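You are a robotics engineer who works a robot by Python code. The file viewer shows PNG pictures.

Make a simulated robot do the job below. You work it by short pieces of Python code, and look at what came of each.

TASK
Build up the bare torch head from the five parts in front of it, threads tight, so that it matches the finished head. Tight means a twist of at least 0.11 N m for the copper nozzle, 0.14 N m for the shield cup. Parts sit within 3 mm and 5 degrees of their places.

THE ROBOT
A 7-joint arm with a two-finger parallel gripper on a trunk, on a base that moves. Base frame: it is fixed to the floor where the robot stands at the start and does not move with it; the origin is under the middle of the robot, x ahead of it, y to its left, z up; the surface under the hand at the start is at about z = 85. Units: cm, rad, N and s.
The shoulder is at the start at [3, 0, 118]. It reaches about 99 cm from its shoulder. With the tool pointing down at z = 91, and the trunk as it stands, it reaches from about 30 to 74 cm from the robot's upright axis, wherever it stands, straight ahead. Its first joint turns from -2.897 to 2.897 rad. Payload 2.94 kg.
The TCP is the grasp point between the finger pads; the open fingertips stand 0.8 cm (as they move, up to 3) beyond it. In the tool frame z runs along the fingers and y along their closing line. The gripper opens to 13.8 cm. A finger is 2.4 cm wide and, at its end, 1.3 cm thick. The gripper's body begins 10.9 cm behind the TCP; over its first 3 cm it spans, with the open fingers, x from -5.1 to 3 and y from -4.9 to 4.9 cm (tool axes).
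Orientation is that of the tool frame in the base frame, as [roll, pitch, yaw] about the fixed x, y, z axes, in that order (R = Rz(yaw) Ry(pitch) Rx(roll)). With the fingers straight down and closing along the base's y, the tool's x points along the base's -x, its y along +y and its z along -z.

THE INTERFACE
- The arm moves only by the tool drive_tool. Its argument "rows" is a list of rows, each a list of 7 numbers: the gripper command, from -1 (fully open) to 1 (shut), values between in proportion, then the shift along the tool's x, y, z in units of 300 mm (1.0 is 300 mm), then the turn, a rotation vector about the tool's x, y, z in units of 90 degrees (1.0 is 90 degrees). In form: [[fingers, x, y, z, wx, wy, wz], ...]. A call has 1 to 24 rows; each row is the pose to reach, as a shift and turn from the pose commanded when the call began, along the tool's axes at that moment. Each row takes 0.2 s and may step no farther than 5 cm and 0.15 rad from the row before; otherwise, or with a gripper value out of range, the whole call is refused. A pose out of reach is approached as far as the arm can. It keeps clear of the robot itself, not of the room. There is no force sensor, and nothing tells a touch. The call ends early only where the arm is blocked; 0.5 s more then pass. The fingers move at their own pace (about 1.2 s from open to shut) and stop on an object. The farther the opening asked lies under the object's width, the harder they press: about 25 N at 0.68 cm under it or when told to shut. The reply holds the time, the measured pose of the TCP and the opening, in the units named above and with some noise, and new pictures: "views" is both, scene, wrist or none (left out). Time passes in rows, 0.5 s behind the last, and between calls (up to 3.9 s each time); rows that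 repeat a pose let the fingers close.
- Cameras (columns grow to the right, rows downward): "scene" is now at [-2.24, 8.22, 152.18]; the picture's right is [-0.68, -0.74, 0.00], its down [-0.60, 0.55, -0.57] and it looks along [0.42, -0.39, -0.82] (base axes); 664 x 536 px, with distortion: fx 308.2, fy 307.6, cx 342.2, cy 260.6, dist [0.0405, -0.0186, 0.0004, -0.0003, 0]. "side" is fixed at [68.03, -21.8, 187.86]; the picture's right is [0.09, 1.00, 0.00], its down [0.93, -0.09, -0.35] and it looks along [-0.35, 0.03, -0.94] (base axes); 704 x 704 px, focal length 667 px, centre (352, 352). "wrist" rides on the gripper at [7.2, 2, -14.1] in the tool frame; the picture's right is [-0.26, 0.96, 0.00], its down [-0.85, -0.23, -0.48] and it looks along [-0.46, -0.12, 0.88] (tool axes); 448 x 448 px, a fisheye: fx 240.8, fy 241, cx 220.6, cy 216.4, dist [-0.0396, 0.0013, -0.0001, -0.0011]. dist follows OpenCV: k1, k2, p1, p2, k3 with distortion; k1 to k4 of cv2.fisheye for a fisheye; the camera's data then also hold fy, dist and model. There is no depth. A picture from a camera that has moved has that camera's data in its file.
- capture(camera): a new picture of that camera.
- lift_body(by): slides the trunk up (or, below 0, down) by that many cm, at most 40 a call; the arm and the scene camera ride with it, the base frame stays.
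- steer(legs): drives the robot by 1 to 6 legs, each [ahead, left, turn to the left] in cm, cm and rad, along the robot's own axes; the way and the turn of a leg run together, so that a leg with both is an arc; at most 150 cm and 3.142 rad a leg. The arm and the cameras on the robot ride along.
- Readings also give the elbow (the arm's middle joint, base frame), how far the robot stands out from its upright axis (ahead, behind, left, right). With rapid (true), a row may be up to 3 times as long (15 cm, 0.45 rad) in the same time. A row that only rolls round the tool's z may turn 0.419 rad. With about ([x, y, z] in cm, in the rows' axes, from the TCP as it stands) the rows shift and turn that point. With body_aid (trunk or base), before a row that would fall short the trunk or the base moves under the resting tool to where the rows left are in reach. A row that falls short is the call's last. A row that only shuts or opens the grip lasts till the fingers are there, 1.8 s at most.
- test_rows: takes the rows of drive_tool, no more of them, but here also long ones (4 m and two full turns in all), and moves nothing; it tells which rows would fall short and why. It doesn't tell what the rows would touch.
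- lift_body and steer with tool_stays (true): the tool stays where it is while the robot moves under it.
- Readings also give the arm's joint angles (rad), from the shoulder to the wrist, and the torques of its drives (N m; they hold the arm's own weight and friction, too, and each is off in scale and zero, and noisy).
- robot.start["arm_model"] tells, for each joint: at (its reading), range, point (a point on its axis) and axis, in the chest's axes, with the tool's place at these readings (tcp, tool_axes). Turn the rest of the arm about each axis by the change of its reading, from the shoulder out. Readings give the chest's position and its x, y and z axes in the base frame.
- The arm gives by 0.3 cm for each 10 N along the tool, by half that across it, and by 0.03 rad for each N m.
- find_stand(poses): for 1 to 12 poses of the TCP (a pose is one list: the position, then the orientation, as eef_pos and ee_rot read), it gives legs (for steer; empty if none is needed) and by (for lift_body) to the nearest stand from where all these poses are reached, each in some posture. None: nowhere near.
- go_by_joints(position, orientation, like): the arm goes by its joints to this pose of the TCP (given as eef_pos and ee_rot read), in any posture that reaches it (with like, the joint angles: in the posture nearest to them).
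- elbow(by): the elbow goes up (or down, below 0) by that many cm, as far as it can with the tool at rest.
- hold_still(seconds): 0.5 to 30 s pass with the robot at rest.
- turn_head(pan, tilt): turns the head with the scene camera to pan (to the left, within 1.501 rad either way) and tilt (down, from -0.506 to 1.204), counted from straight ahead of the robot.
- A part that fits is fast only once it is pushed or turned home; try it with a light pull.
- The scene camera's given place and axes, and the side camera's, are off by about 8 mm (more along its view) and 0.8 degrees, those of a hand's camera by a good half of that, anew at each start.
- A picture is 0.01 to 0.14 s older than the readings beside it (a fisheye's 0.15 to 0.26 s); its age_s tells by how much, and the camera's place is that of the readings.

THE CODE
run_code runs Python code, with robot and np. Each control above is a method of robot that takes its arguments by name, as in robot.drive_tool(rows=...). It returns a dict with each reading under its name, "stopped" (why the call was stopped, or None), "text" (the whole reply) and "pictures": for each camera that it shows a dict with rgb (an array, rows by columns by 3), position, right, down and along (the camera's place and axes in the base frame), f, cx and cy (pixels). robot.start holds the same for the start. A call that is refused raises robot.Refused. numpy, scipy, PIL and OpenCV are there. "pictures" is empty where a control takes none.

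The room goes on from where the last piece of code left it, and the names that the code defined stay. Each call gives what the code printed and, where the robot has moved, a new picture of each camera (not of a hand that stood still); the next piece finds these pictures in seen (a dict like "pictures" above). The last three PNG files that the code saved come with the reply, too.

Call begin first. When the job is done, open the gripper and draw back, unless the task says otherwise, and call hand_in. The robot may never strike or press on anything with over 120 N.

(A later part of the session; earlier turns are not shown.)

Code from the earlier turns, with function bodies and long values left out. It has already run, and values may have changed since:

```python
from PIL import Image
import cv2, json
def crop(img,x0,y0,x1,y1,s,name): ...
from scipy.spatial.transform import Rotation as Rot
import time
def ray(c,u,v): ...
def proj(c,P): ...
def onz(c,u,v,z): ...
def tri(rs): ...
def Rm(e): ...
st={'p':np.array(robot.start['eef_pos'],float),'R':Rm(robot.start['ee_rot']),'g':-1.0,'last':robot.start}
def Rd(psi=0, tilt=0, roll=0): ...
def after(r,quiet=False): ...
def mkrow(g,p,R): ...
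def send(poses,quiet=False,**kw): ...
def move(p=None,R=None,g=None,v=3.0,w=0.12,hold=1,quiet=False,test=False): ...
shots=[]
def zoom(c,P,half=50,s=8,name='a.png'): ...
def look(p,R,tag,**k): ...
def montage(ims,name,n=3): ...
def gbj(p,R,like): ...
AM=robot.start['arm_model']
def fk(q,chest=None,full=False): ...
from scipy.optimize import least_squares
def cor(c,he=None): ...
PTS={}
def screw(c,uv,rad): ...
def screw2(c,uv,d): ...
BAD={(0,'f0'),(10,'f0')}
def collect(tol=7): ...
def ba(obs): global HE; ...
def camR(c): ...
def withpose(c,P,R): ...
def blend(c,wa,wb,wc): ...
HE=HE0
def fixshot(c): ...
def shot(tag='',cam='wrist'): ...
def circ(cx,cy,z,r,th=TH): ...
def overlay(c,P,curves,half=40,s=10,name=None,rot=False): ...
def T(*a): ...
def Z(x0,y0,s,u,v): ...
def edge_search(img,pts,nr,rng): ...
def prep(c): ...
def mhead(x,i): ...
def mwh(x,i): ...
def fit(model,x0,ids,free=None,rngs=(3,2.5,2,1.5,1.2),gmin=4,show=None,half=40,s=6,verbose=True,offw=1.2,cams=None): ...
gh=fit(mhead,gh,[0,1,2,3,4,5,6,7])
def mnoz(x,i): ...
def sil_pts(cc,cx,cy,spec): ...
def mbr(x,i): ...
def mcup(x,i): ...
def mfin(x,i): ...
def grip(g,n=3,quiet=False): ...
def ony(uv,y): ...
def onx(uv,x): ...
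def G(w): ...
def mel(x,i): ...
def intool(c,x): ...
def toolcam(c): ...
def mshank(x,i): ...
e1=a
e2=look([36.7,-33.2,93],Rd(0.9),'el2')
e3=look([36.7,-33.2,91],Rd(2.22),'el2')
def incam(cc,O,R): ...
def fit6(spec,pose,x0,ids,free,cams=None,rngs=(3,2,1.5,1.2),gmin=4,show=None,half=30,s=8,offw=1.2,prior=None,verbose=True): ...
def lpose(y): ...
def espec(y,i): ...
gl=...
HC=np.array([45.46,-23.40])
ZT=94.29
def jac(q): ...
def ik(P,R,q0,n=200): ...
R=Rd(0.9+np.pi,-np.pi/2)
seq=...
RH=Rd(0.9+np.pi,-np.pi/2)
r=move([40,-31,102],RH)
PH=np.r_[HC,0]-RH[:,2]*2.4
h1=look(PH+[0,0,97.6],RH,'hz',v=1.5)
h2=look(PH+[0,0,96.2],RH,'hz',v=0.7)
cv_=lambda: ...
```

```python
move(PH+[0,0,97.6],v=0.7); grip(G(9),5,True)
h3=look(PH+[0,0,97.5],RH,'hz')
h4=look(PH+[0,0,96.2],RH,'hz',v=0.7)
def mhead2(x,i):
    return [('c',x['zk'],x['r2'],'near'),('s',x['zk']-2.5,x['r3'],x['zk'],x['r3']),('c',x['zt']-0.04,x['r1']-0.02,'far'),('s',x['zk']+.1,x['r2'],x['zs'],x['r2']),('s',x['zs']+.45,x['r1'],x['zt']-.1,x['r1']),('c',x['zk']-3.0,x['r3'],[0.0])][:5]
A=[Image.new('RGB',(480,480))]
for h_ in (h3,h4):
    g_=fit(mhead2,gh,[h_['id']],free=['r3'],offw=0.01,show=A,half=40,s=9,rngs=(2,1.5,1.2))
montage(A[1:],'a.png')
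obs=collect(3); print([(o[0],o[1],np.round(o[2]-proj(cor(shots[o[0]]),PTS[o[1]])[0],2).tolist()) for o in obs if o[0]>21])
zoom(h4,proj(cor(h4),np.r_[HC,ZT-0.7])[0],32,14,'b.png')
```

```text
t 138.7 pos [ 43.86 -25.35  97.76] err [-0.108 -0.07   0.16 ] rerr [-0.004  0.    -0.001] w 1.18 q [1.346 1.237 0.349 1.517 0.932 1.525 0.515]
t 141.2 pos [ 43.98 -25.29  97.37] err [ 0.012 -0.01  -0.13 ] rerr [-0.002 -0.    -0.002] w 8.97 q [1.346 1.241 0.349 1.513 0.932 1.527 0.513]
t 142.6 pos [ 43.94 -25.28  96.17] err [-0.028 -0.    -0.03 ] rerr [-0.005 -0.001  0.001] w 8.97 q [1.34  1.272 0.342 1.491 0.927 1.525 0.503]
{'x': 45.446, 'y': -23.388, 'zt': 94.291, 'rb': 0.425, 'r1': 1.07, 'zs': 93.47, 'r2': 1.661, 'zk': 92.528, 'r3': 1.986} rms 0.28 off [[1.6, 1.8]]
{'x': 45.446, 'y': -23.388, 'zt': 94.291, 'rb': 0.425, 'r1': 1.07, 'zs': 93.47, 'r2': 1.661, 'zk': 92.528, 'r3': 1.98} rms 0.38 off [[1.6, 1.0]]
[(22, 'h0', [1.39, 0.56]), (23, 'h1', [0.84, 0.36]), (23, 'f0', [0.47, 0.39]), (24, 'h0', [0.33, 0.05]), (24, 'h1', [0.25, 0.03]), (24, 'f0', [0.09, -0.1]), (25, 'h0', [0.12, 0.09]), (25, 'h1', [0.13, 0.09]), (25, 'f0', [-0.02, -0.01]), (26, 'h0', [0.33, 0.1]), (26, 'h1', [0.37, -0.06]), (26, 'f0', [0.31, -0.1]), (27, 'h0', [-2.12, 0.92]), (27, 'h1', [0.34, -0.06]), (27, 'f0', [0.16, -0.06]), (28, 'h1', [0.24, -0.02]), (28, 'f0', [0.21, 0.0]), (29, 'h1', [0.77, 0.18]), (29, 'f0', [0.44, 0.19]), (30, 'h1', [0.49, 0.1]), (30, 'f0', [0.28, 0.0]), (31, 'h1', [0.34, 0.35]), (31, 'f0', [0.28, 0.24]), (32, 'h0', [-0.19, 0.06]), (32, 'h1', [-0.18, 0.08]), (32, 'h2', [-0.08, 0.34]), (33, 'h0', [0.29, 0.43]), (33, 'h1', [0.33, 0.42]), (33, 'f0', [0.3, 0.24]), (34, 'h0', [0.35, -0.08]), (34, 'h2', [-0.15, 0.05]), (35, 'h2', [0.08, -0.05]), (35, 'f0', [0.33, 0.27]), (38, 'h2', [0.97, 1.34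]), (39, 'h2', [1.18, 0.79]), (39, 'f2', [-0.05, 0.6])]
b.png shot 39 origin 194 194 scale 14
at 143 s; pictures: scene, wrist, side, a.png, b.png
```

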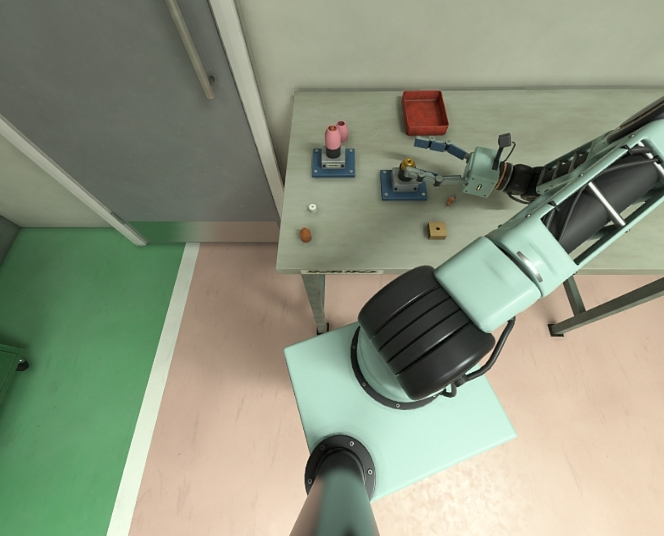

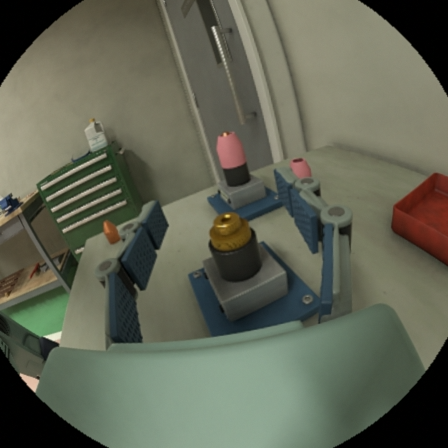

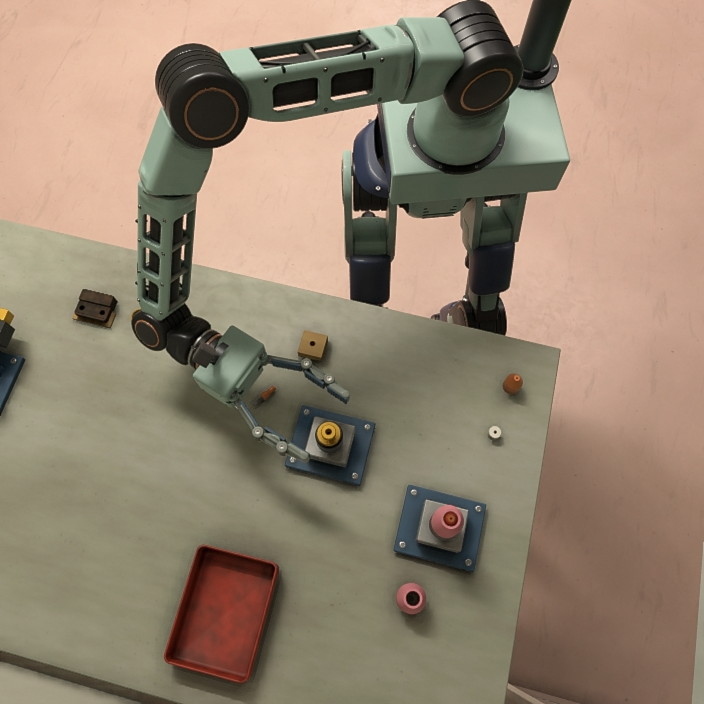

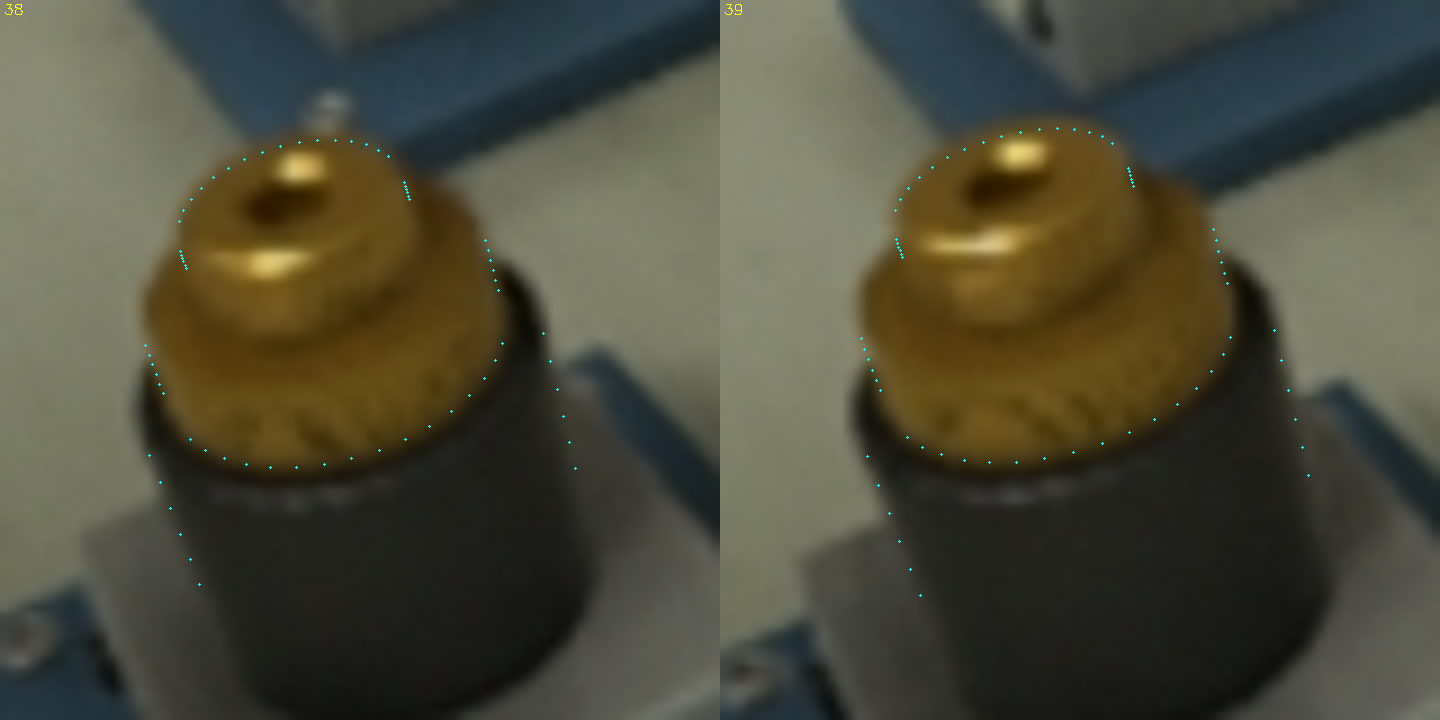

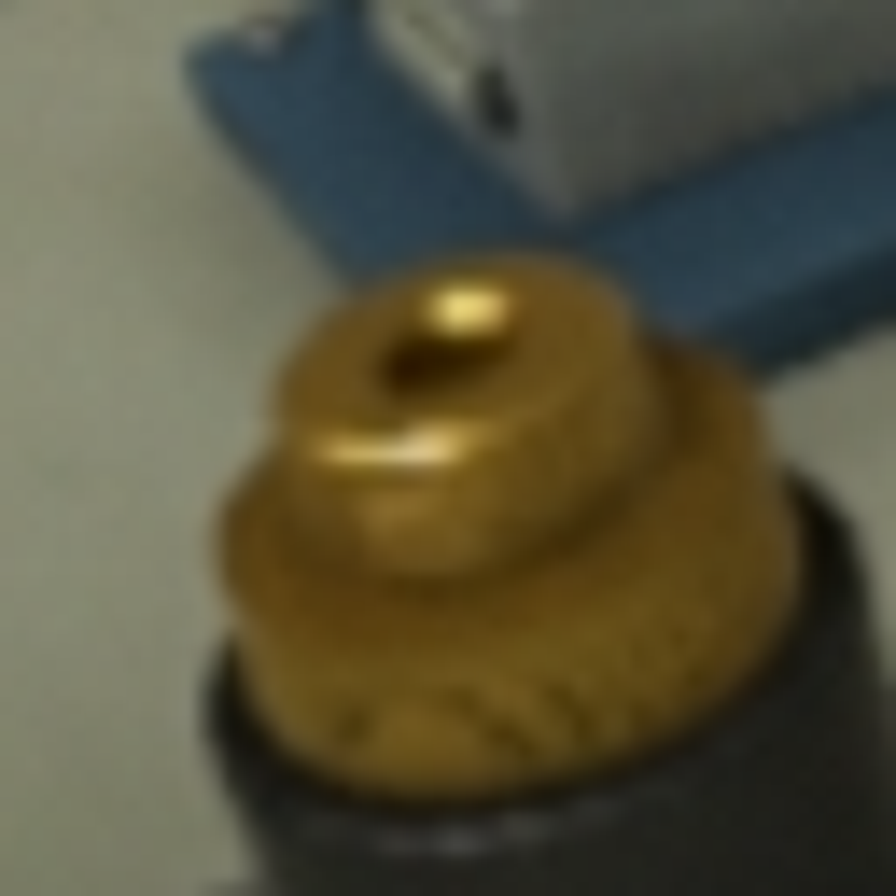

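```python
from scipy.sparse import lil_matrix
BAD|={(27,'h0')}
def fit_off(model,x,i,rngs=(2,1.5,1.2),cc=None):
    cc=cor(shots[i]) if cc is None else cc
    pts,nr=sil_pts(cc,x['x'],x['y'],model(x,i)); off=np.zeros(2)
    for rng in rngs:
        q,g=edge_search(prep(shots[i]),pts+off,nr,rng); w=np.where(g>4,np.clip(g/15,0,1),0)
        off=least_squares(lambda o:((pts+o-q)*nr).sum(1)*w,off,loss='soft_l1',f_scale=0.3).x
    return off
PTS['H']=np.array([gh['x'],gh['y'],93.4])
extra=[]
for i in range(8): extra.append((i,'H',proj(cor(shots[i]),PTS['H'])[0]+fit_off(mhead,gh,i)))
for i in (38,39): extra.append((i,'H',proj(cor(shots[i]),PTS['H'])[0]+fit_off(mhead2,gh,i)))
def ba2(obs):
    global HE
    keys=[k for k in PTS if sum(o[1]==k for o in obs)>=2]; obs=[o for o in obs if o[1] in keys]
    ids=sorted({o[0] for o in obs}); nk=len(keys)
    fing=[(Z(140,145,3,*a),Z(140,145,3,*b)) for a,b in [((92,152),(360,79)),((142,135),(304,92)),((168,128),(277,98)),((195,122),(250,107))]]
    def res(x):
        out=[]
        for j,i in enumerate(ids):
            d=x[6+3*nk+6*j:12+3*nk+6*j]; c=shots[i]
            cc=cor(withpose(c,c['P']+d[:3],Rot.from_rotvec(d[3:]).as_matrix()@c['R']),x[:6])
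            oo=[o for o in obs if o[0]==i]
            out.append(((proj(cc,np.array([x[6+3*keys.index(o[1]):9+3*keys.index(o[1])] for o in oo]))-np.array([o[2] for o in oo]))/0.15).ravel())
            out.append(d[:3]/0.04); out.append(d[3:]/0.0013)
        tc=cor(withpose(shots[0],np.zeros(3),np.eye(3)),x[:6]); m=0
        for a,b in fing:
            for uv in (a,b):
                o,d=ray(tc,*uv); m+=(o+d*(1.17-o[0])/d[0])[1]/8
        return np.concatenate(out+[[m/0.02],x[:3]/0.5,x[3:6]/0.01])
    x0=np.concatenate([HE]+[PTS[k] for k in keys]+[np.zeros(6*len(ids))])
    s=least_squares(res,x0,loss='soft_l1',f_scale=1.5,x_scale='jac',max_nfev=12)
    HE=s.x[:6].copy()
    for j,k in enumerate(keys): PTS[k]=s.x[6+3*j:9+3*j]
    print('HE',HE,'sd',np.sqrt(np.diag(np.linalg.inv(s.jac.T@s.jac)))[:6],'chi',np.sqrt((s.fun**2).mean()),'mid',s.fun[-7]*0.02)
    return {i:s.x[6+3*nk+6*j:12+3*nk+6*j] for j,i in enumerate(ids)}
t0=time.time()
obs=[o for o in collect(3) if o[0] not in (27,28,26)]
D=ba2(obs+extra); print(time.time()-t0)
for k in PTS: print(k,PTS[k])
print('centre',np.mean([PTS['h%d'%i] for i in range(4)],0))
for i in D: print(i,D[i][:3],D[i][3:]*1000)
TC=cor(withpose(shots[0],np.zeros(3),np.eye(3))); print(TC['position'])
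for w,pts in [(6.94,[(92,152),(122,225),(360,79)]),(4.13,[(622-480,135),(651-480,210),(784-480,92)]),(2.72,[(1128-960,128),(1157-960,203),(1237-960,98)]),(1.32,[(195,602-480),(221,678-480),(250,587-480)])]:
    uv=[Z(140,145,3,*q) for q in pts]
    print(w,'L near',onx(uv[0],1.17),'L far',onx(uv[1],-1.17),'R near',onx(uv[2],1.17))
```

```text
HE [ 0.097  0.109 -0.072 -0.002  0.007  0.01 ] sd [0.021 0.024 0.023 0.001 0.001 0.001] chi 0.493115856539644 mid 0.04766541513456621
5.095004320144653
h0 [ 40.147 -26.692  86.424]
h1 [ 43.462 -17.489  86.446]
h2 [ 47.474 -29.339  86.438]
h3 [ 50.811 -20.157  86.424]
f0 [ 54.106 -11.567  86.419]
f1 [57.429 -2.364 86.435]
f2 [ 61.422 -14.194  86.48 ]
f3 [64.557 -5.356 86.2  ]
H [ 45.475 -23.408  93.348]
centre [ 45.473 -23.419  86.433]
0 [-0.016  0.012  0.008] [ 0.486  0.067 -0.06 ]
1 [ 0.005 -0.019  0.013] [-0.643 -0.367  0.62 ]
2 [0.033 0.004 0.019] [-0.13  -0.953 -0.316]
3 [0.001 0.021 0.012] [ 0.54  -0.048  0.255]
4 [ 0.009  0.012 -0.001] [0.394 0.079 1.224]
5 [ 0.014 -0.038  0.012] [ 0.532 -0.579  0.731]
6 [0.017 0.043 0.037] [ 1.038 -0.4    0.298]
7 [ 0.01  -0.021 -0.027] [-1.018 -0.125 -0.776]
8 [-0.033  0.016 -0.013] [ 0.419  0.505 -0.007]
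9 [0.016 0.004 0.019] [0.019 0.005 0.71 ]
10 [-0.011 -0.007 -0.02 ] [ 0.148  0.189 -0.092]
11 [ 0.013 -0.014  0.005] [-0.234 -0.219 -0.137]
13 [-0.    -0.003 -0.   ] [-0.022  0.013 -0.033]
14 [-0.006  0.033  0.006] [0.061 0.018 0.073]
17 [-0.04   0.005 -0.011] [-0.041  0.593  0.408]
18 [-0.04   0.002 -0.011] [-0.081  0.593  0.397]
19 [-0.042  0.002 -0.012] [-0.066  0.699  0.173]
20 [-0.044  0.002 -0.008] [-0.073  0.589  0.312]
21 [-0.043 -0.001 -0.008] [-0.128  0.575  0.272]
22 [-0.006 -0.129 -0.004] [-0.422  0.077 -0.729]
23 [-0.04  -0.011 -0.025] [-0.211  0.543  0.228]
24 [-0.001 -0.016  0.015] [ 0.184 -0.484 -0.266]
25 [0.007 0.001 0.014] [ 0.166 -0.423  0.046]
29 [-0.008 -0.043 -0.017] [-0.319  0.379 -0.208]
30 [-0.001 -0.025 -0.003] [-0.061 -0.071 -0.383]
31 [-0.008 -0.006 -0.013] [-0.158  0.316 -0.169]
32 [0.014 0.026 0.005] [ 0.843 -0.143 -0.304]
33 [-0.018  0.011 -0.01 ] [-0.234  0.274 -0.337]
34 [ 0.025  0.015 -0.005] [0.186 0.101 0.06 ]
35 [0.006 0.005 0.002] [ 0.069 -0.053 -0.933]
38 [0.008 0.077 0.086] [ 0.073 -0.439  0.263]
39 [-0.006  0.079  0.025] [-0.105 -0.534 -1.795]
[  7.163   2.07  -14.25 ]
6.94 L near [ 1.17  -3.438  2.521] L far [-1.17  -3.484  2.739] R near [1.17  3.582 2.646]
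4.13 L near [ 1.17  -2.088  2.728] L far [-1.17  -2.081  2.885] R near [1.17  2.152 2.713]
2.72 L near [ 1.17  -1.385  2.711] L far [-1.17  -1.346  2.906] R near [1.17  1.462 2.778]
1.32 L near [ 1.17  -0.664  2.611] L far [-1.17  -0.674  2.841] R near [1.17  0.761 2.635]
at 143 s; pictures: none, as the robot has not moved
```

```python
HC=np.array([45.47,-23.41])
move(PH+[0,0,102],v=2,quiet=True); grip(G(2.6),4,True)
move([40,-31,102],quiet=True)
move([38,-33,102],Rd(-2.24,-0.8),quiet=True); move([37,-34,102],Rd(-2.24),quiet=True)
move(R=Rd(0.0),quiet=True); move(R=Rd(2.2))
u_=np.array([np.cos(gl['h']),np.sin(gl['h']),0]); PE=np.array([gl['x'],gl['y'],0])+0.75*u_
move(PE+[0,0,92])
e4=look(PE+[0,0,89.0],Rd(gl['h']+np.pi),'el2',v=1)
g2=fit6(espec,lpose,gl,[e4['id']],['x','y','h'],show='a.png',half=34,s=12,rngs=(1.2,0.9,0.7),offw=30)
print(intool(e4,[g2['x'],g2['y'],g2['z']]), e4['R'].T@lpose(g2)[1][:,2])
```

```text
t 158.9 pos [ 37.14 -34.03 101.93] err [ 0.14 -0.03 -0.07] rerr [-0.004 -0.001  0.006] w 2.64 q [ 1.424  0.606  0.845  1.808 -0.541  0.974 -2.555]
t 160.1 pos [ 37.08 -33.63  91.82] err [ 0.089  0.135 -0.18 ] rerr [ 0.002  0.002 -0.002] w 2.64 q [ 1.33   0.773  0.721  1.859 -0.707  0.787 -2.426]
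t 161.2 pos [ 36.93 -33.72  88.91] err [-0.061  0.045 -0.09 ] rerr [ 0.002  0.002 -0.003] w 2.64 q [ 1.297  0.824  0.672  1.859 -0.752  0.733 -2.393]
{'x': 36.511, 'y': -33.231, 'z': 85.595, 'h': -0.932, 'p': 0.005, 'r': 0.58, 'rs': 0.409, 'L': 1.598} rms 0.24 off [[-0.0, 0.0]]
[-0.666  0.085  3.385] [ 1.    -0.01  -0.005]
at 162 s; pictures: scene, wrist, side, a.png
```

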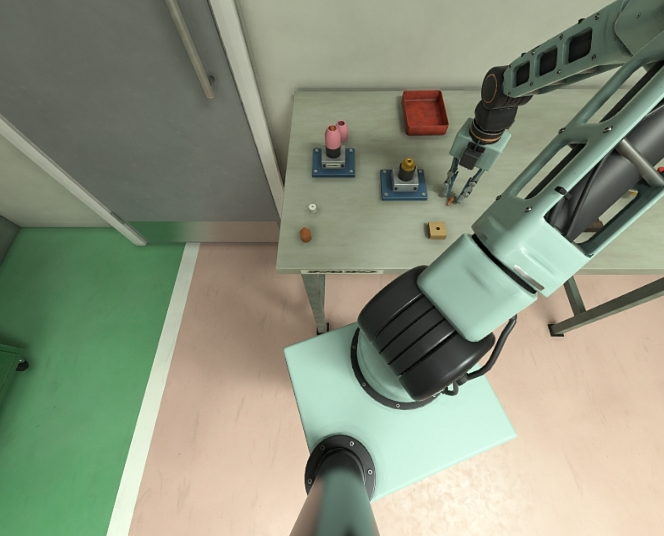

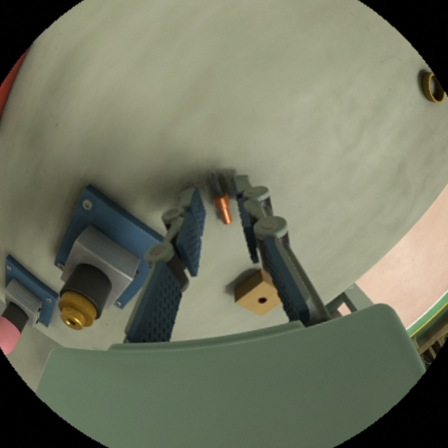

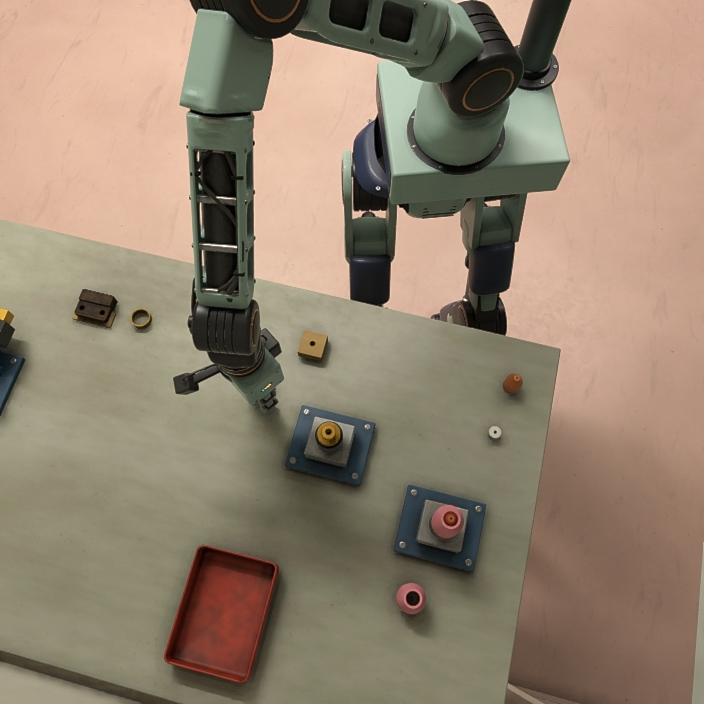

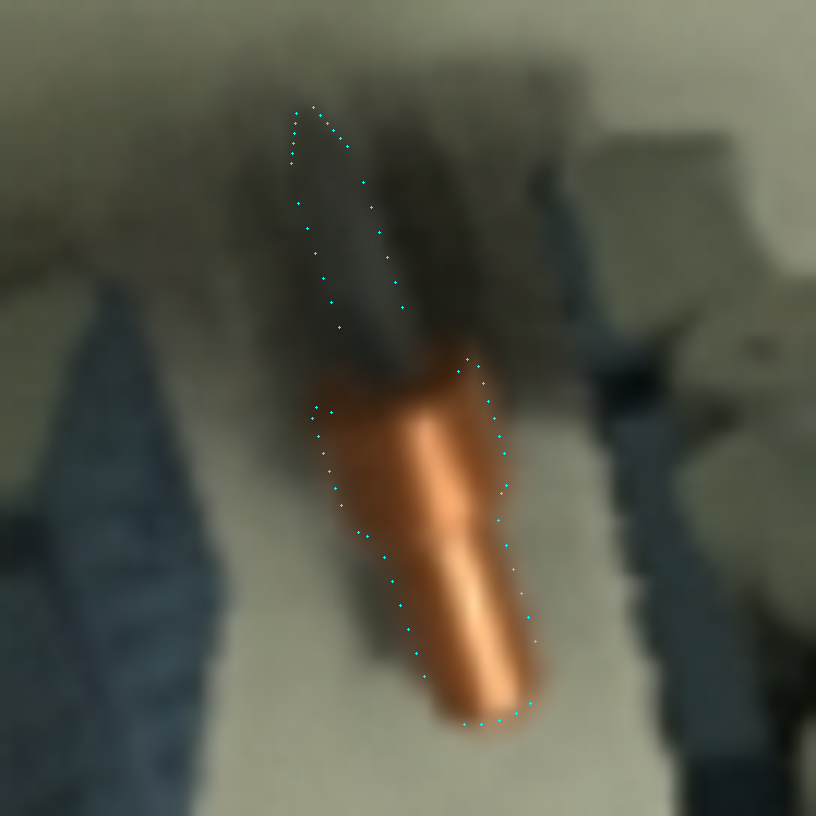

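```python
SIG=np.array([0.15,0.15,0.12,0.1,0.04,0.04,0.02])
def rd(n=3):
    T_=[];P_=[]
    for _ in range(n):
        r=robot.hold_still(seconds=0.5); after(r,True); T_.append(r['joint torques']); P_.append(r['eef_pos'])
    return np.mean(T_,0),np.mean(P_,0),np.array(r['joint angles'])
def force(tau,tau0,q,off=2.8):
    J=jac(q); _,R=fk(q); rr=R[:,2]*off/100
    Jv=J[:3]+np.cross(J[3:].T,rr).T
    F=np.linalg.lstsq(Jv.T/SIG[:,None],-(tau-tau0)/SIG,rcond=None)[0]
    return F   # force on the hand
move(PE+[0,0,88.4]+0.03*u_,v=0.3,quiet=True)
t0_,p_,q_=rd()
for z in (88.2,88.1,88.0,87.9,87.8,87.7):
    move(np.r_[st['p'][:2],z],quiet=True); t_,p_,q_=rd(2); F=force(t_,t0_,q_); print(z,p_,F,t_)
    if F[2]>1.5: break
```

```text
88.2 [ 36.86 -33.73  88.19] [0.003 0.072 0.193] [ -0.91  -18.11    5.64   -4.515  -0.03    0.065  -0.005]
88.1 [ 37.165 -33.835  88.13 ] [0.063 0.094 0.406] [ -0.83  -18.07    5.56   -4.425  -0.035   0.07   -0.02 ]
88.0 [ 37.07  -33.915  87.955] [-0.012  0.029  0.469] [ -0.845 -17.995   5.595  -4.445  -0.005   0.055  -0.01 ]
87.9 [ 37.095 -33.68   87.965] [ 0.983 -0.096  2.663] [ -0.47  -17.075   4.825  -3.515  -0.045   0.33    0.   ]
at 171 s; pictures: scene, wrist, side
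```

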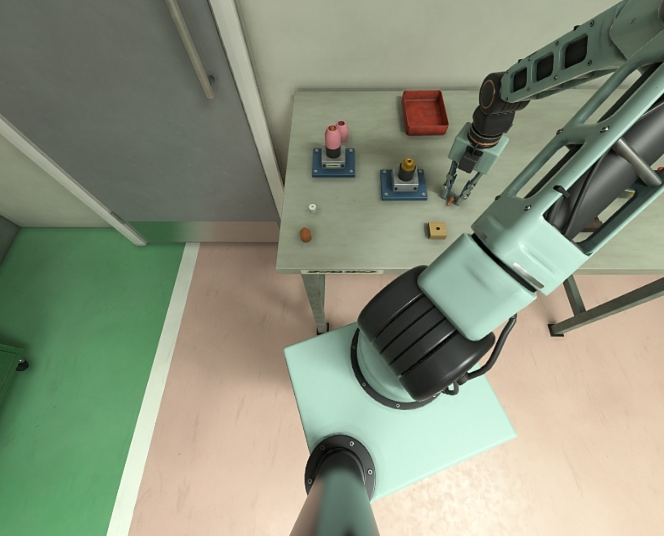

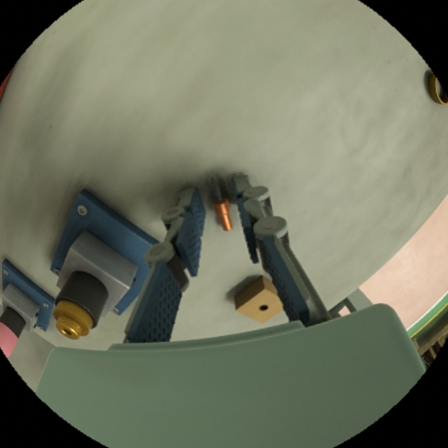

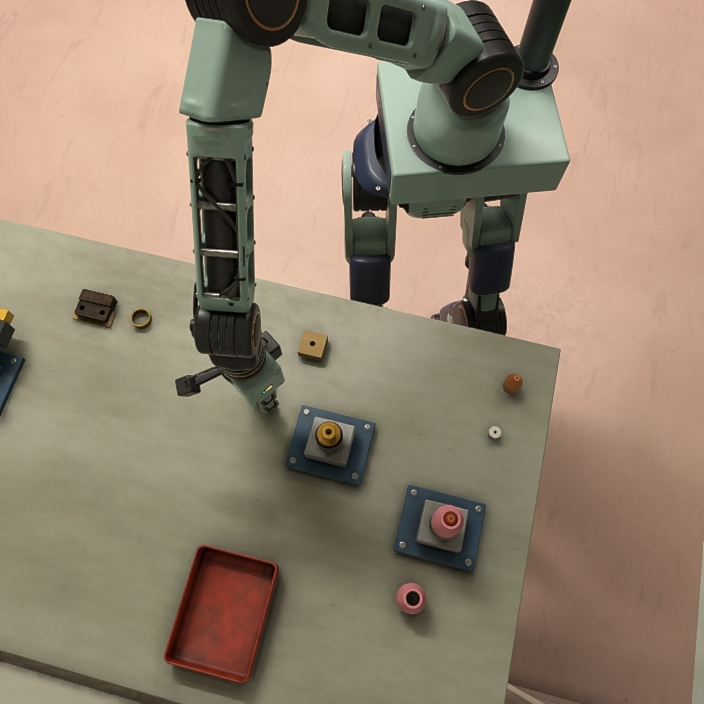

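```python
move(np.r_[st['p'][:2],88.06],quiet=True); t_,p_,q_=rd(1); print(force(t_,t0_,q_))
e5=shot('el2')
TC=cor(withpose(shots[0],np.zeros(3),np.eye(3)))
def tpose(y):  # electrode in the tool frame; axis near +x
    R=Rot.from_euler('zy',[y['a'],y['b']]).as_matrix()@np.array([[0,0,1.],[0,1,0],[-1,0,0]])
    return np.array([y['x'],y['y'],y['z']]),R
gt=dict(x=-0.72,y=0.07,z=2.47,a=0,b=0,r=0.58,rs=0.405,L=1.6)
gt=fit6(espec,tpose,gt,[e5['id']],['x','y','a'],cams={e5['id']:TC},rngs=(1.2,0.9,0.7),offw=30)
grip(G(1.7),2); grip(G(1.25),2); grip(G(0.85),2); grip(1.0,3); t_,p_,q_=rd(1); print(force(t_,t0_,q_))
e6=shot('el2')
move(np.r_[st['p'][:2],89.0],v=0.3); e7=shot('el2')
montage([zoom(c_,(222,205),32,7,None) for c_ in (e5,e6,e7)],'a.png')
```

```text
[-0.137  0.111  0.525]
{'x': -0.684, 'y': 0.086, 'z': 2.47, 'a': -0.005, 'b': 0.0, 'r': 0.58, 'rs': 0.405, 'L': 1.6} rms 0.24 off [[-0.0, 0.0]]
t 172.3 pos [ 37.04 -33.87  88.  ] err [ 0.032 -0.08  -0.06 ] rerr [ 0.     0.001 -0.003] w 1.71 q [ 1.286  0.84   0.658  1.857 -0.764  0.717 -2.384]
t 173.1 pos [ 37.04 -33.88  88.  ] err [ 0.032 -0.09  -0.06 ] rerr [ 0.     0.001 -0.003] w 1.22 q [ 1.286  0.84   0.658  1.857 -0.764  0.717 -2.384]
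t 173.7 pos [ 37.04 -33.88  87.99] err [ 0.032 -0.09  -0.07 ] rerr [ 0.     0.001 -0.003] w 1.23 q [ 1.286  0.84   0.658  1.857 -0.764  0.717 -2.384]
t 174.7 pos [ 37.04 -33.88  87.98] err [ 0.032 -0.09  -0.08 ] rerr [ 0.     0.001 -0.003] w 1.23 q [ 1.286  0.84   0.658  1.857 -0.764  0.717 -2.384]
[0.009 0.215 0.544]
t 176.3 pos [ 37.03 -33.79  89.13] err [ 0.022 -0.     0.13 ] rerr [ 0.     0.001 -0.003] w 1.23 q [ 1.299  0.822  0.672  1.859 -0.749  0.733 -2.396]
at 176 s; pictures: scene, wrist, side, a.png
```

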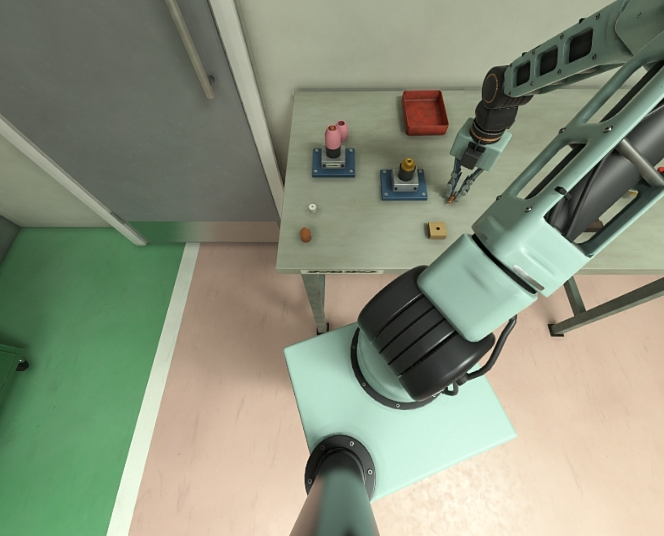

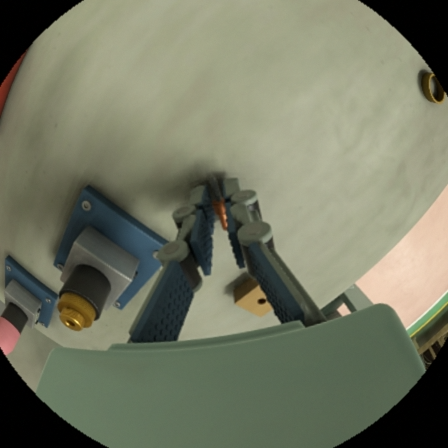

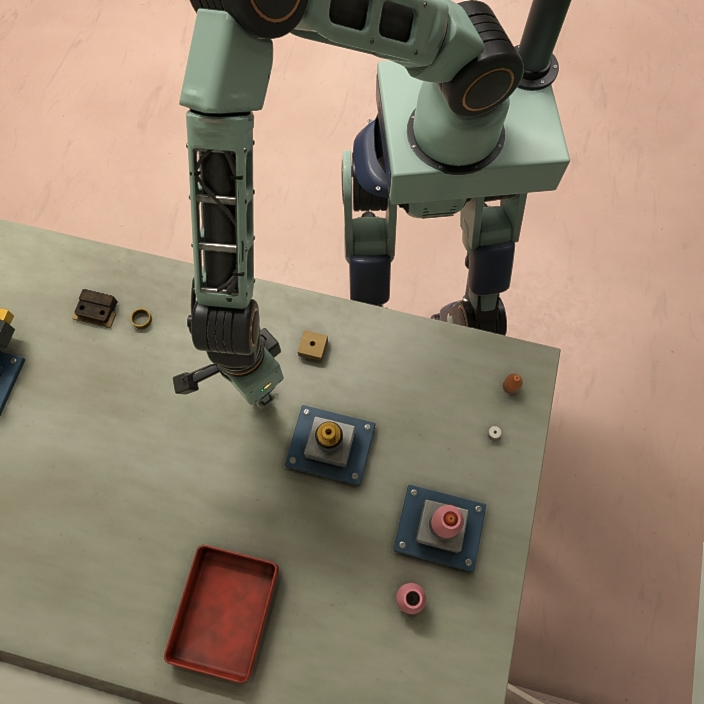

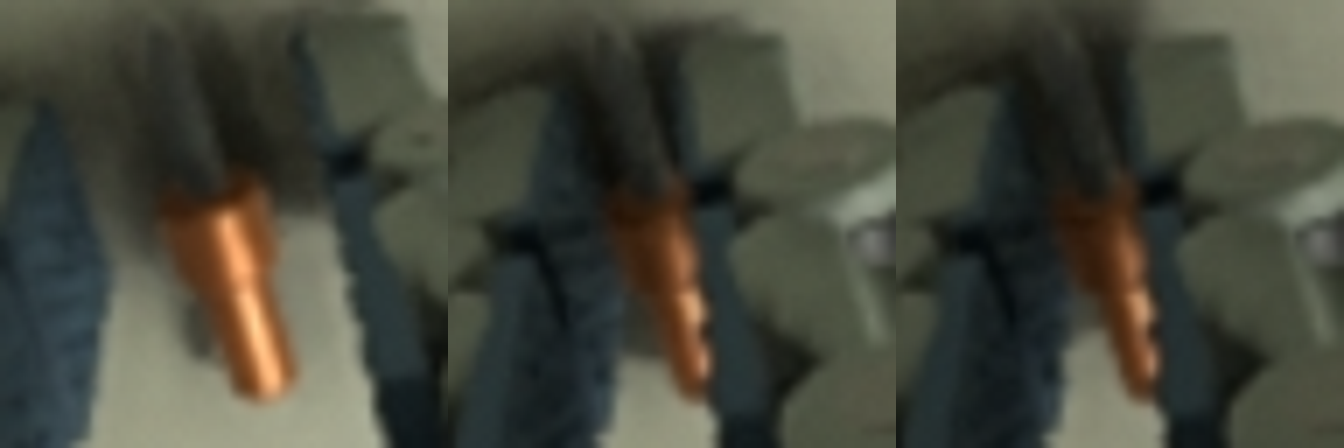

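```python
def chk(r,w0,tol=0.25):
    if r['stopped'] or abs(r['gripper_width']-w0)>tol: raise RuntimeError('grip changed/stopped: %s %s'%(r['gripper_width'],r['stopped']))
    return r
chk(move([37,-34,89.6],v=1),1.23)
chk(move(R=Rd(0.0),w=0.1),1.23); chk(move(R=Rd(-2.24),w=0.1),1.23)
e8=shot('el2')
chk(move([38,-33,93.5],Rd(-2.24,-0.8),w=0.07),1.23)
r=chk(move([40,-31,99.5],RH,w=0.07),1.23); print(r['elbow'])
e9=shot('el2')
montage([zoom(c_,(222,205),32,7,None) for c_ in (e7,e8,e9)],'a.png')
```

```text
t 176.9 pos [ 37.01 -33.99  89.53] err [ 0.01  0.01 -0.07] rerr [ 0.001  0.    -0.003] w 1.23 q [ 1.306  0.815  0.681  1.854 -0.74   0.745 -2.407]
t 181.9 pos [ 37.12 -33.94  89.58] err [ 0.12  0.06 -0.02] rerr [-0.002 -0.002  0.002] w 1.23 q [ 0.923  0.695  0.175  1.854 -0.195  0.609 -0.628]
t 187.0 pos [ 36.95 -34.04  89.56] err [-0.05 -0.04 -0.04] rerr [-0.001 -0.001  0.   ] w 1.23 q [ 0.485  0.724 -0.382  1.855  0.429  0.641  1.11 ]
t 190.1 pos [ 37.99 -32.99  93.5 ] err [-0.01  0.01  0.  ] rerr [-0.003 -0.001  0.005] w 1.23 q [ 1.117  0.874 -0.014  1.627  0.773  1.199  0.606]
t 192.9 pos [ 40.14 -31.03  99.52] err [ 0.14 -0.03  0.02] rerr [-0.001  0.004  0.002] w 1.23 q [1.335 1.22  0.202 1.381 0.965 1.73  0.559]
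[11.78, -33.94, 127.49]
at 193 s; pictures: scene, wrist, side, a.png
```

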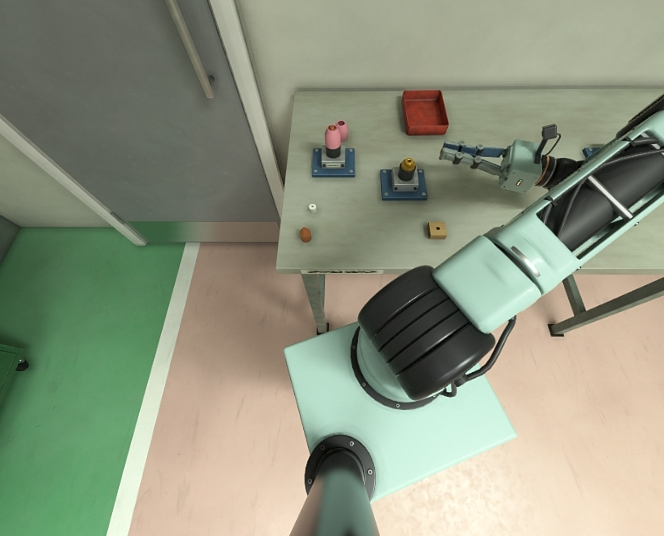

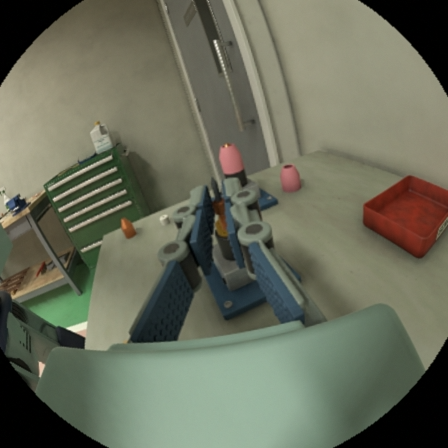

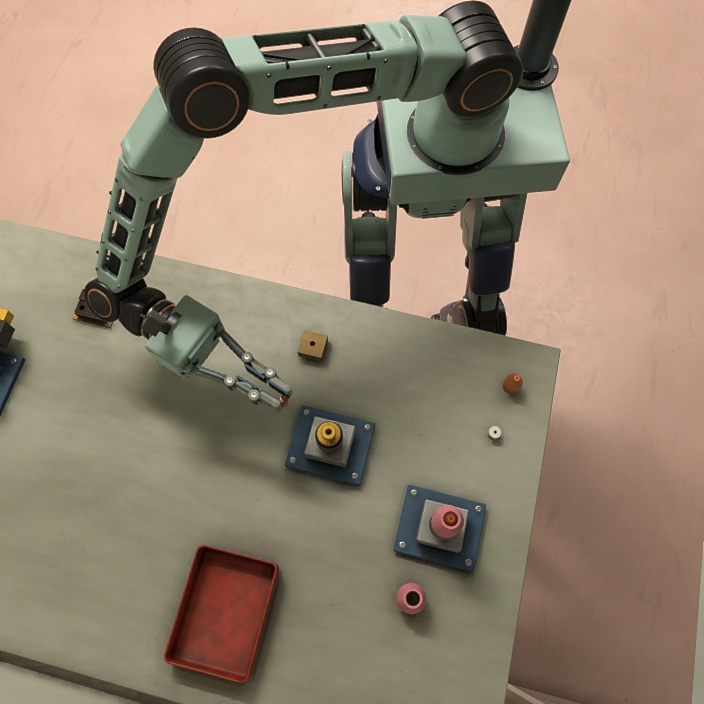

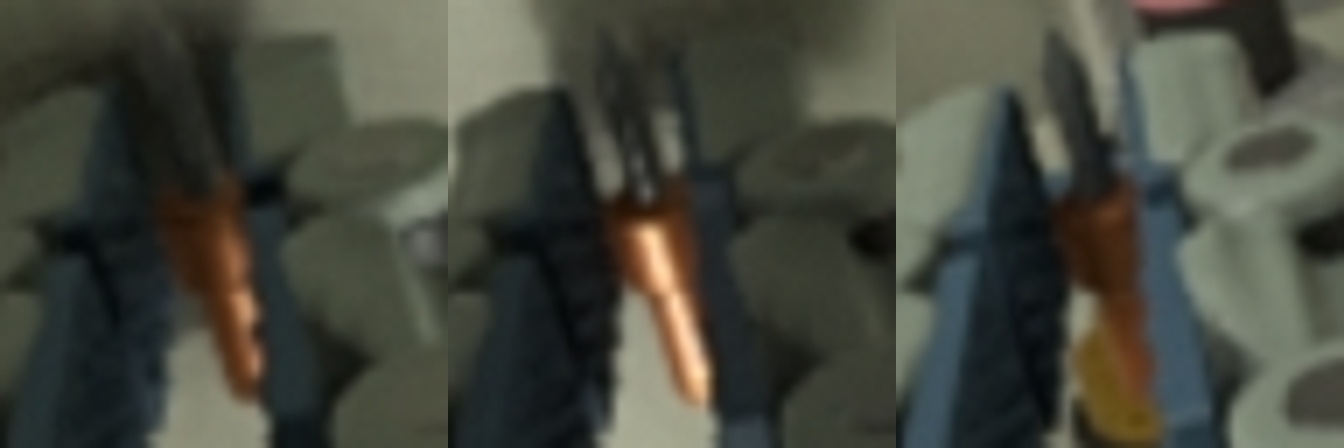

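```python
def avg(cam,n=6):
    cs_=[robot.capture(camera=cam)['pictures'][cam] for _ in range(n)]
    c=dict(cs_[-1]); c['f32']=np.mean([x['rgb'].astype(float) for x in cs_],0); c['rgb']=np.clip(c['f32']+.5,0,255).astype(np.uint8); return c
S0=avg('side')
PI=np.r_[HC,0]-RH@np.array([0,0.05,2.47])-[0,0.07,0]
chk(move(PI+[0,0,99.5],v=1.2),1.23)
i1=look(PI+[0,0,97.5],RH,'ins',v=0.6); t0_,p_,q_=rd(3)
S1=avg('side')
montage([zoom(S0,(328,432),20,16,None),zoom(S1,(328,432),20,16,None)],'a.png')
overlay(i1,np.r_[HC,ZT+0.5],cv_(),30,14,'b.png')
```

```text
t 194.6 pos [ 43.83 -25.39  99.48] err [-0.065 -0.006 -0.02 ] rerr [-0.003  0.005  0.004] w 1.23 q [1.272 1.168 0.243 1.543 1.021 1.599 0.492]
t 195.9 pos [ 43.85 -25.33  97.5 ] err [-0.045  0.054  0.   ] rerr [-0.002  0.004  0.004] w 1.23 q [1.265 1.215 0.236 1.511 1.014 1.595 0.476]
at 198 s; pictures: scene, wrist, side, a.png, b.png
```

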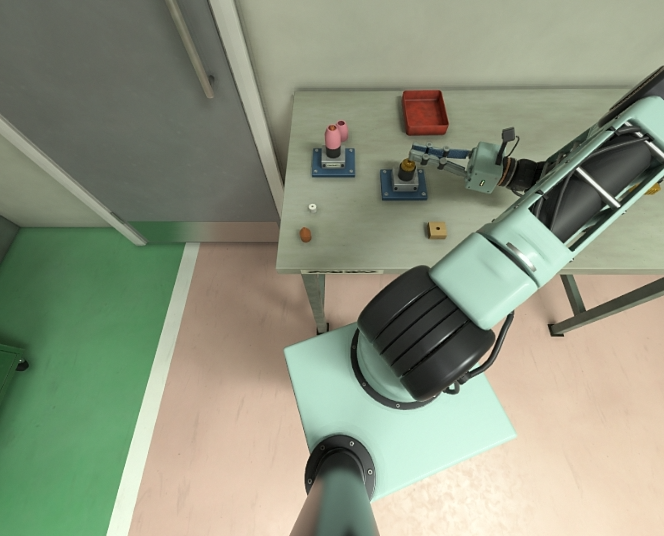

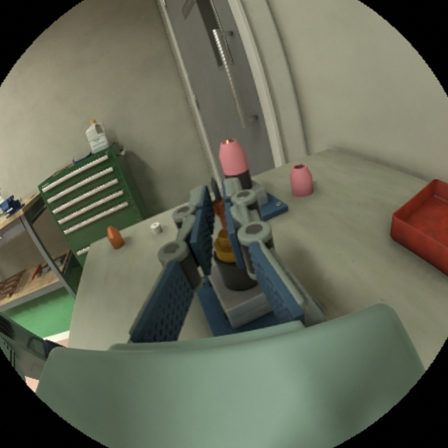

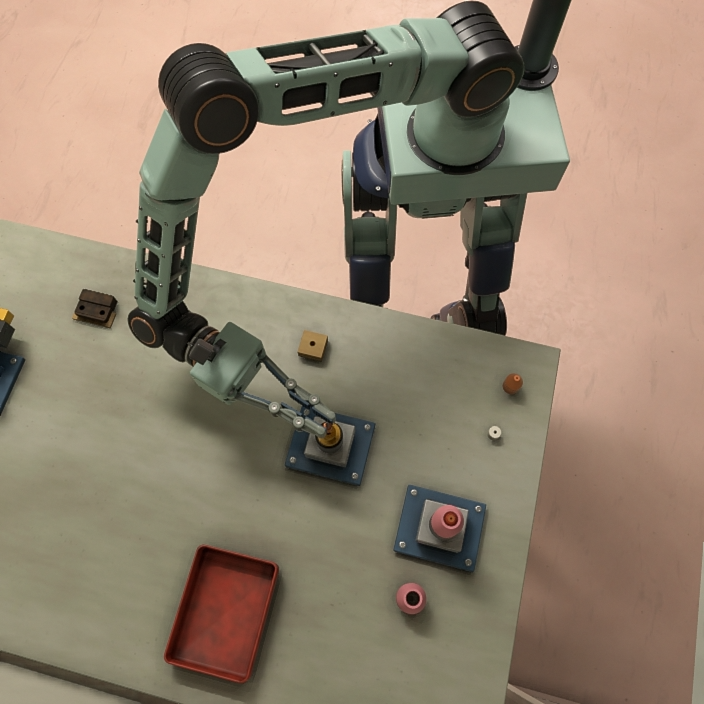

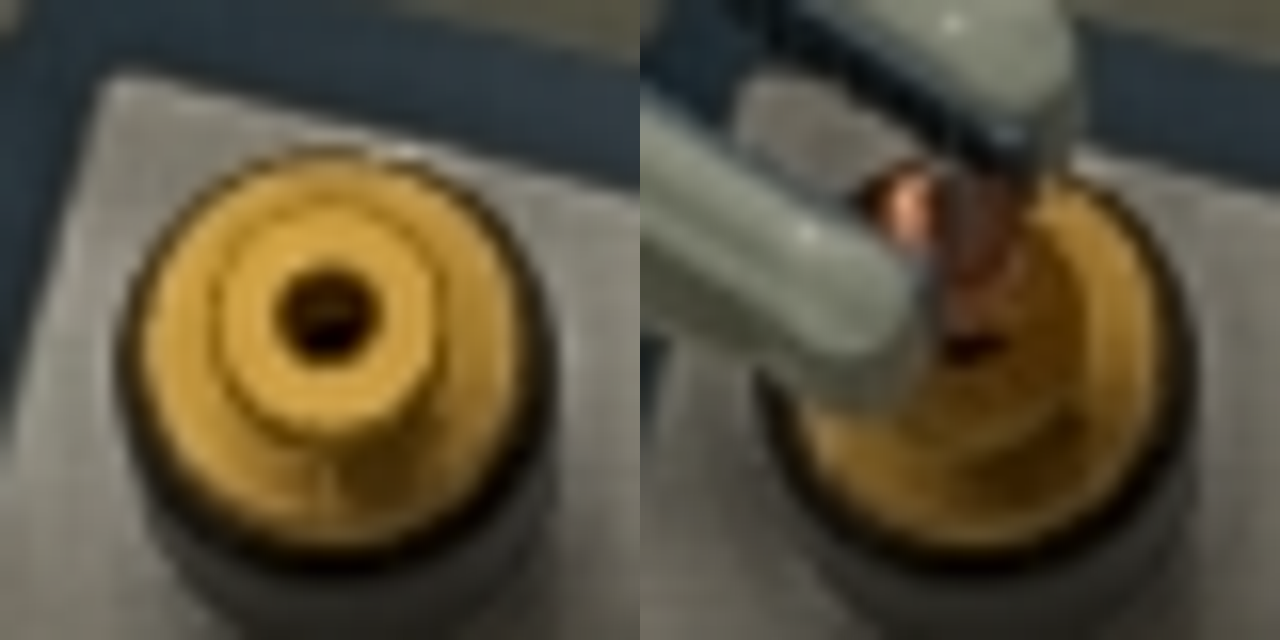

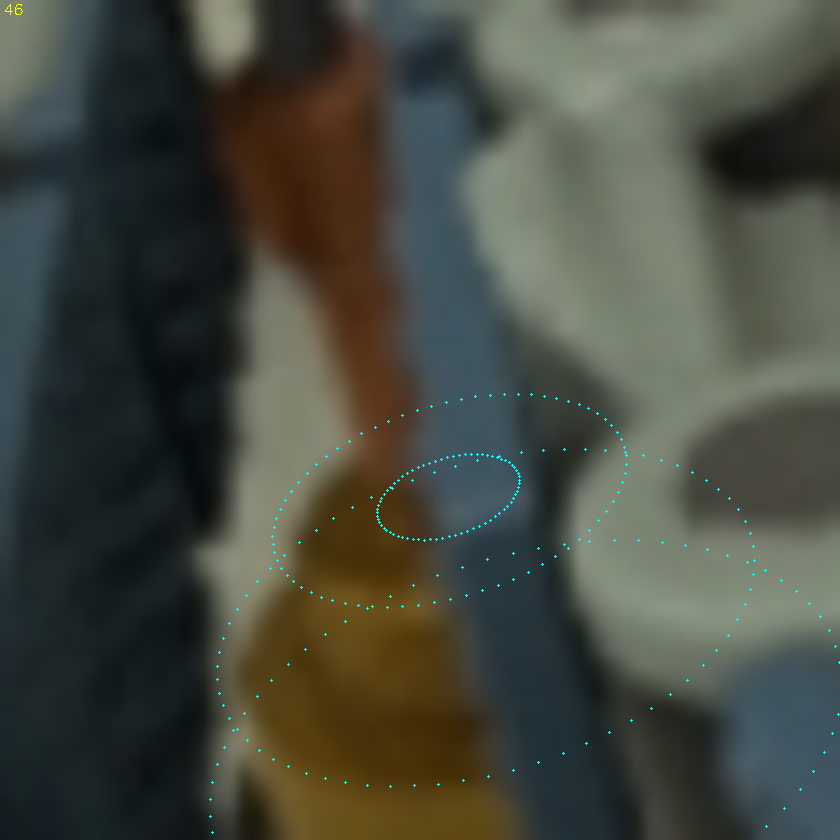

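```python
def darkblob(c,uv,rad=4):
    img=c.get('f32',c['rgb'].astype(float)).mean(2); u,v=uv
    for _ in range(4):
        yy,xx=np.mgrid[int(v)-rad-1:int(v)+rad+3,int(u)-rad-1:int(u)+rad+3]; w=img[yy,xx]; m=np.hypot(xx-u,yy-v)<=rad
        lo,hi=w[m].min(),np.percentile(w[m],75); wt=np.clip((lo+0.7*(hi-lo)-w)/(0.4*(hi-lo)),0,1)*m
        u,v=(wt*xx).sum()/wt.sum(),(wt*yy).sum()/wt.sum()
    return np.array([u,v])
sp=[];su=[]
for k,uv in dict(h0=(306.3,411.3),h1=(367,426.3),h2=(292.4,459.7),h3=(354.6,475.6),f0=(413.7,492),f1=(478,508.7),f2=(402,544.5)).items():
    s_=screw2(S0,np.array(uv),45)
    if s_ is not None: sp.append(PTS[k]); su.append(s_)
for P,uv,rad in [(np.r_[HC,ZT],(328,431.2),5),([46.16,2.087,86.54],(494.7,432),3),([29.03,-24.89,87.0],(312,343),4),([68.83,-13.897,89.945],(412.3,598),8)]:
    sp.append(np.array(P)); su.append(darkblob(S0,uv,rad))
sp=np.array(sp);su=np.array(su)
def scam(c,x):
    d=dict(c); Rc=camR(c); d['position']=c['position']+x[:3]; d['right'],d['down'],d['along']=(Rc@Rot.from_rotvec(x[3:]).as_matrix()).T; return d
s_=least_squares(lambda x:np.r_[(proj(scam(S0,x),sp)-su).ravel(),x[:3]*0.2],np.zeros(6)); SX=s_.x; print(SX,s_.fun[:-3].reshape(-1,2).round(2).tolist())
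def sover(c,curves,uv=(328,432),half=16,s=24,boost=1.0):
    cc=scam(c,SX); a=np.array(zoom(c,uv,half,s,None)); a=np.clip((a/255.)**(1/boost)*255,0,255).astype(np.uint8); x0=int(round(uv[0]))-half;y0=int(round(uv[1]))-half
    for C in curves:
        for u,v in proj(cc,C): cv2.circle(a,(int((u-x0+.5)*s),int((v-y0+.5)*s)),1,(0,255,255),-1)
    return Image.fromarray(a)
zc=97.55-0.68
montage([sover(S0,cv_()[:2]),sover(S1,[circ(*HC,zc+0.47,0.59),circ(*HC,zc-2.1,0.4),circ(*HC,zc+2.0,0.22)],boost=1.5)],'a.png')
# wrist: head offset from left silhouettes, electrode from its own edges
i1['rgb']=avg('wrist')['rgb']; i1.pop('_f',None)
cc=cor(i1); img=prep(i1)
def leftside(cam,spec,cx,cy,rng=2.5):
    pts,nr=sil_pts(cam,cx,cy,spec); k=slice(0,6) if pts[:6,0].mean()<pts[6:,0].mean() else slice(6,12)
    q,g=edge_search(img,pts[k],nr[k],rng); return np.round(((q-pts[k])*nr[k]).sum(1)*np.sign(nr[k][:,0]),2),g.round()
print('black',leftside(cc,[('s',89.5,1.99,92.3,1.99)],*HC))
print('big',leftside(cc,[('s',92.6,1.66,93.45,1.66)],*HC))
print('boss',leftside(cc,[('s',93.8,1.07,94.25,1.07)],*HC))
ce=incam(cc,np.r_[HC,0],np.eye(3))
print('shank',leftside(cc,[('s',zc-1.9,0.405,zc-0.8,0.405)],*HC))
pts,nr=sil_pts(cc,*HC,[('s',zc+0.9,0.22,zc+2.0,0.22)]); q,g=edge_search(img,pts,nr,1.5); print('pin',np.round(((q-pts)*nr).sum(1)*np.sign(nr[:,0]),2))
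```

```text
[-0.413  0.027 -0.284 -0.012 -0.003  0.003] [[-0.05, -0.06], [-0.01, -0.0], [-0.03, -0.03], [0.07, 0.06], [0.02, 0.03]]
black (array([1.3, 1.1, 0.9, 1. , 1.4, 0.6]), array([24., 25., 26., 30., 38., 60.]))
big (array([-1.4, -1.1, -2.5, -2.2, -1.8, -1.2]), array([61., 61.,  0., 67., 59., 45.]))
boss (array([-2.5, -2.5, -2.5,  0.5,  0.8,  1. ]), array([ 0.,  0.,  0., 29., 43., 54.]))
shank (array([ 0.2,  0.3,  0.1,  0.1, -0.1, -0.3]), array([50., 45., 47., 47., 50., 45.]))
pin [-0.3  0.   0.   0.1  0.3 -0.1 -0.1 -0.3 -0.4 -0.4 -0.4  0. ]
at 198 s; pictures: a.png
```

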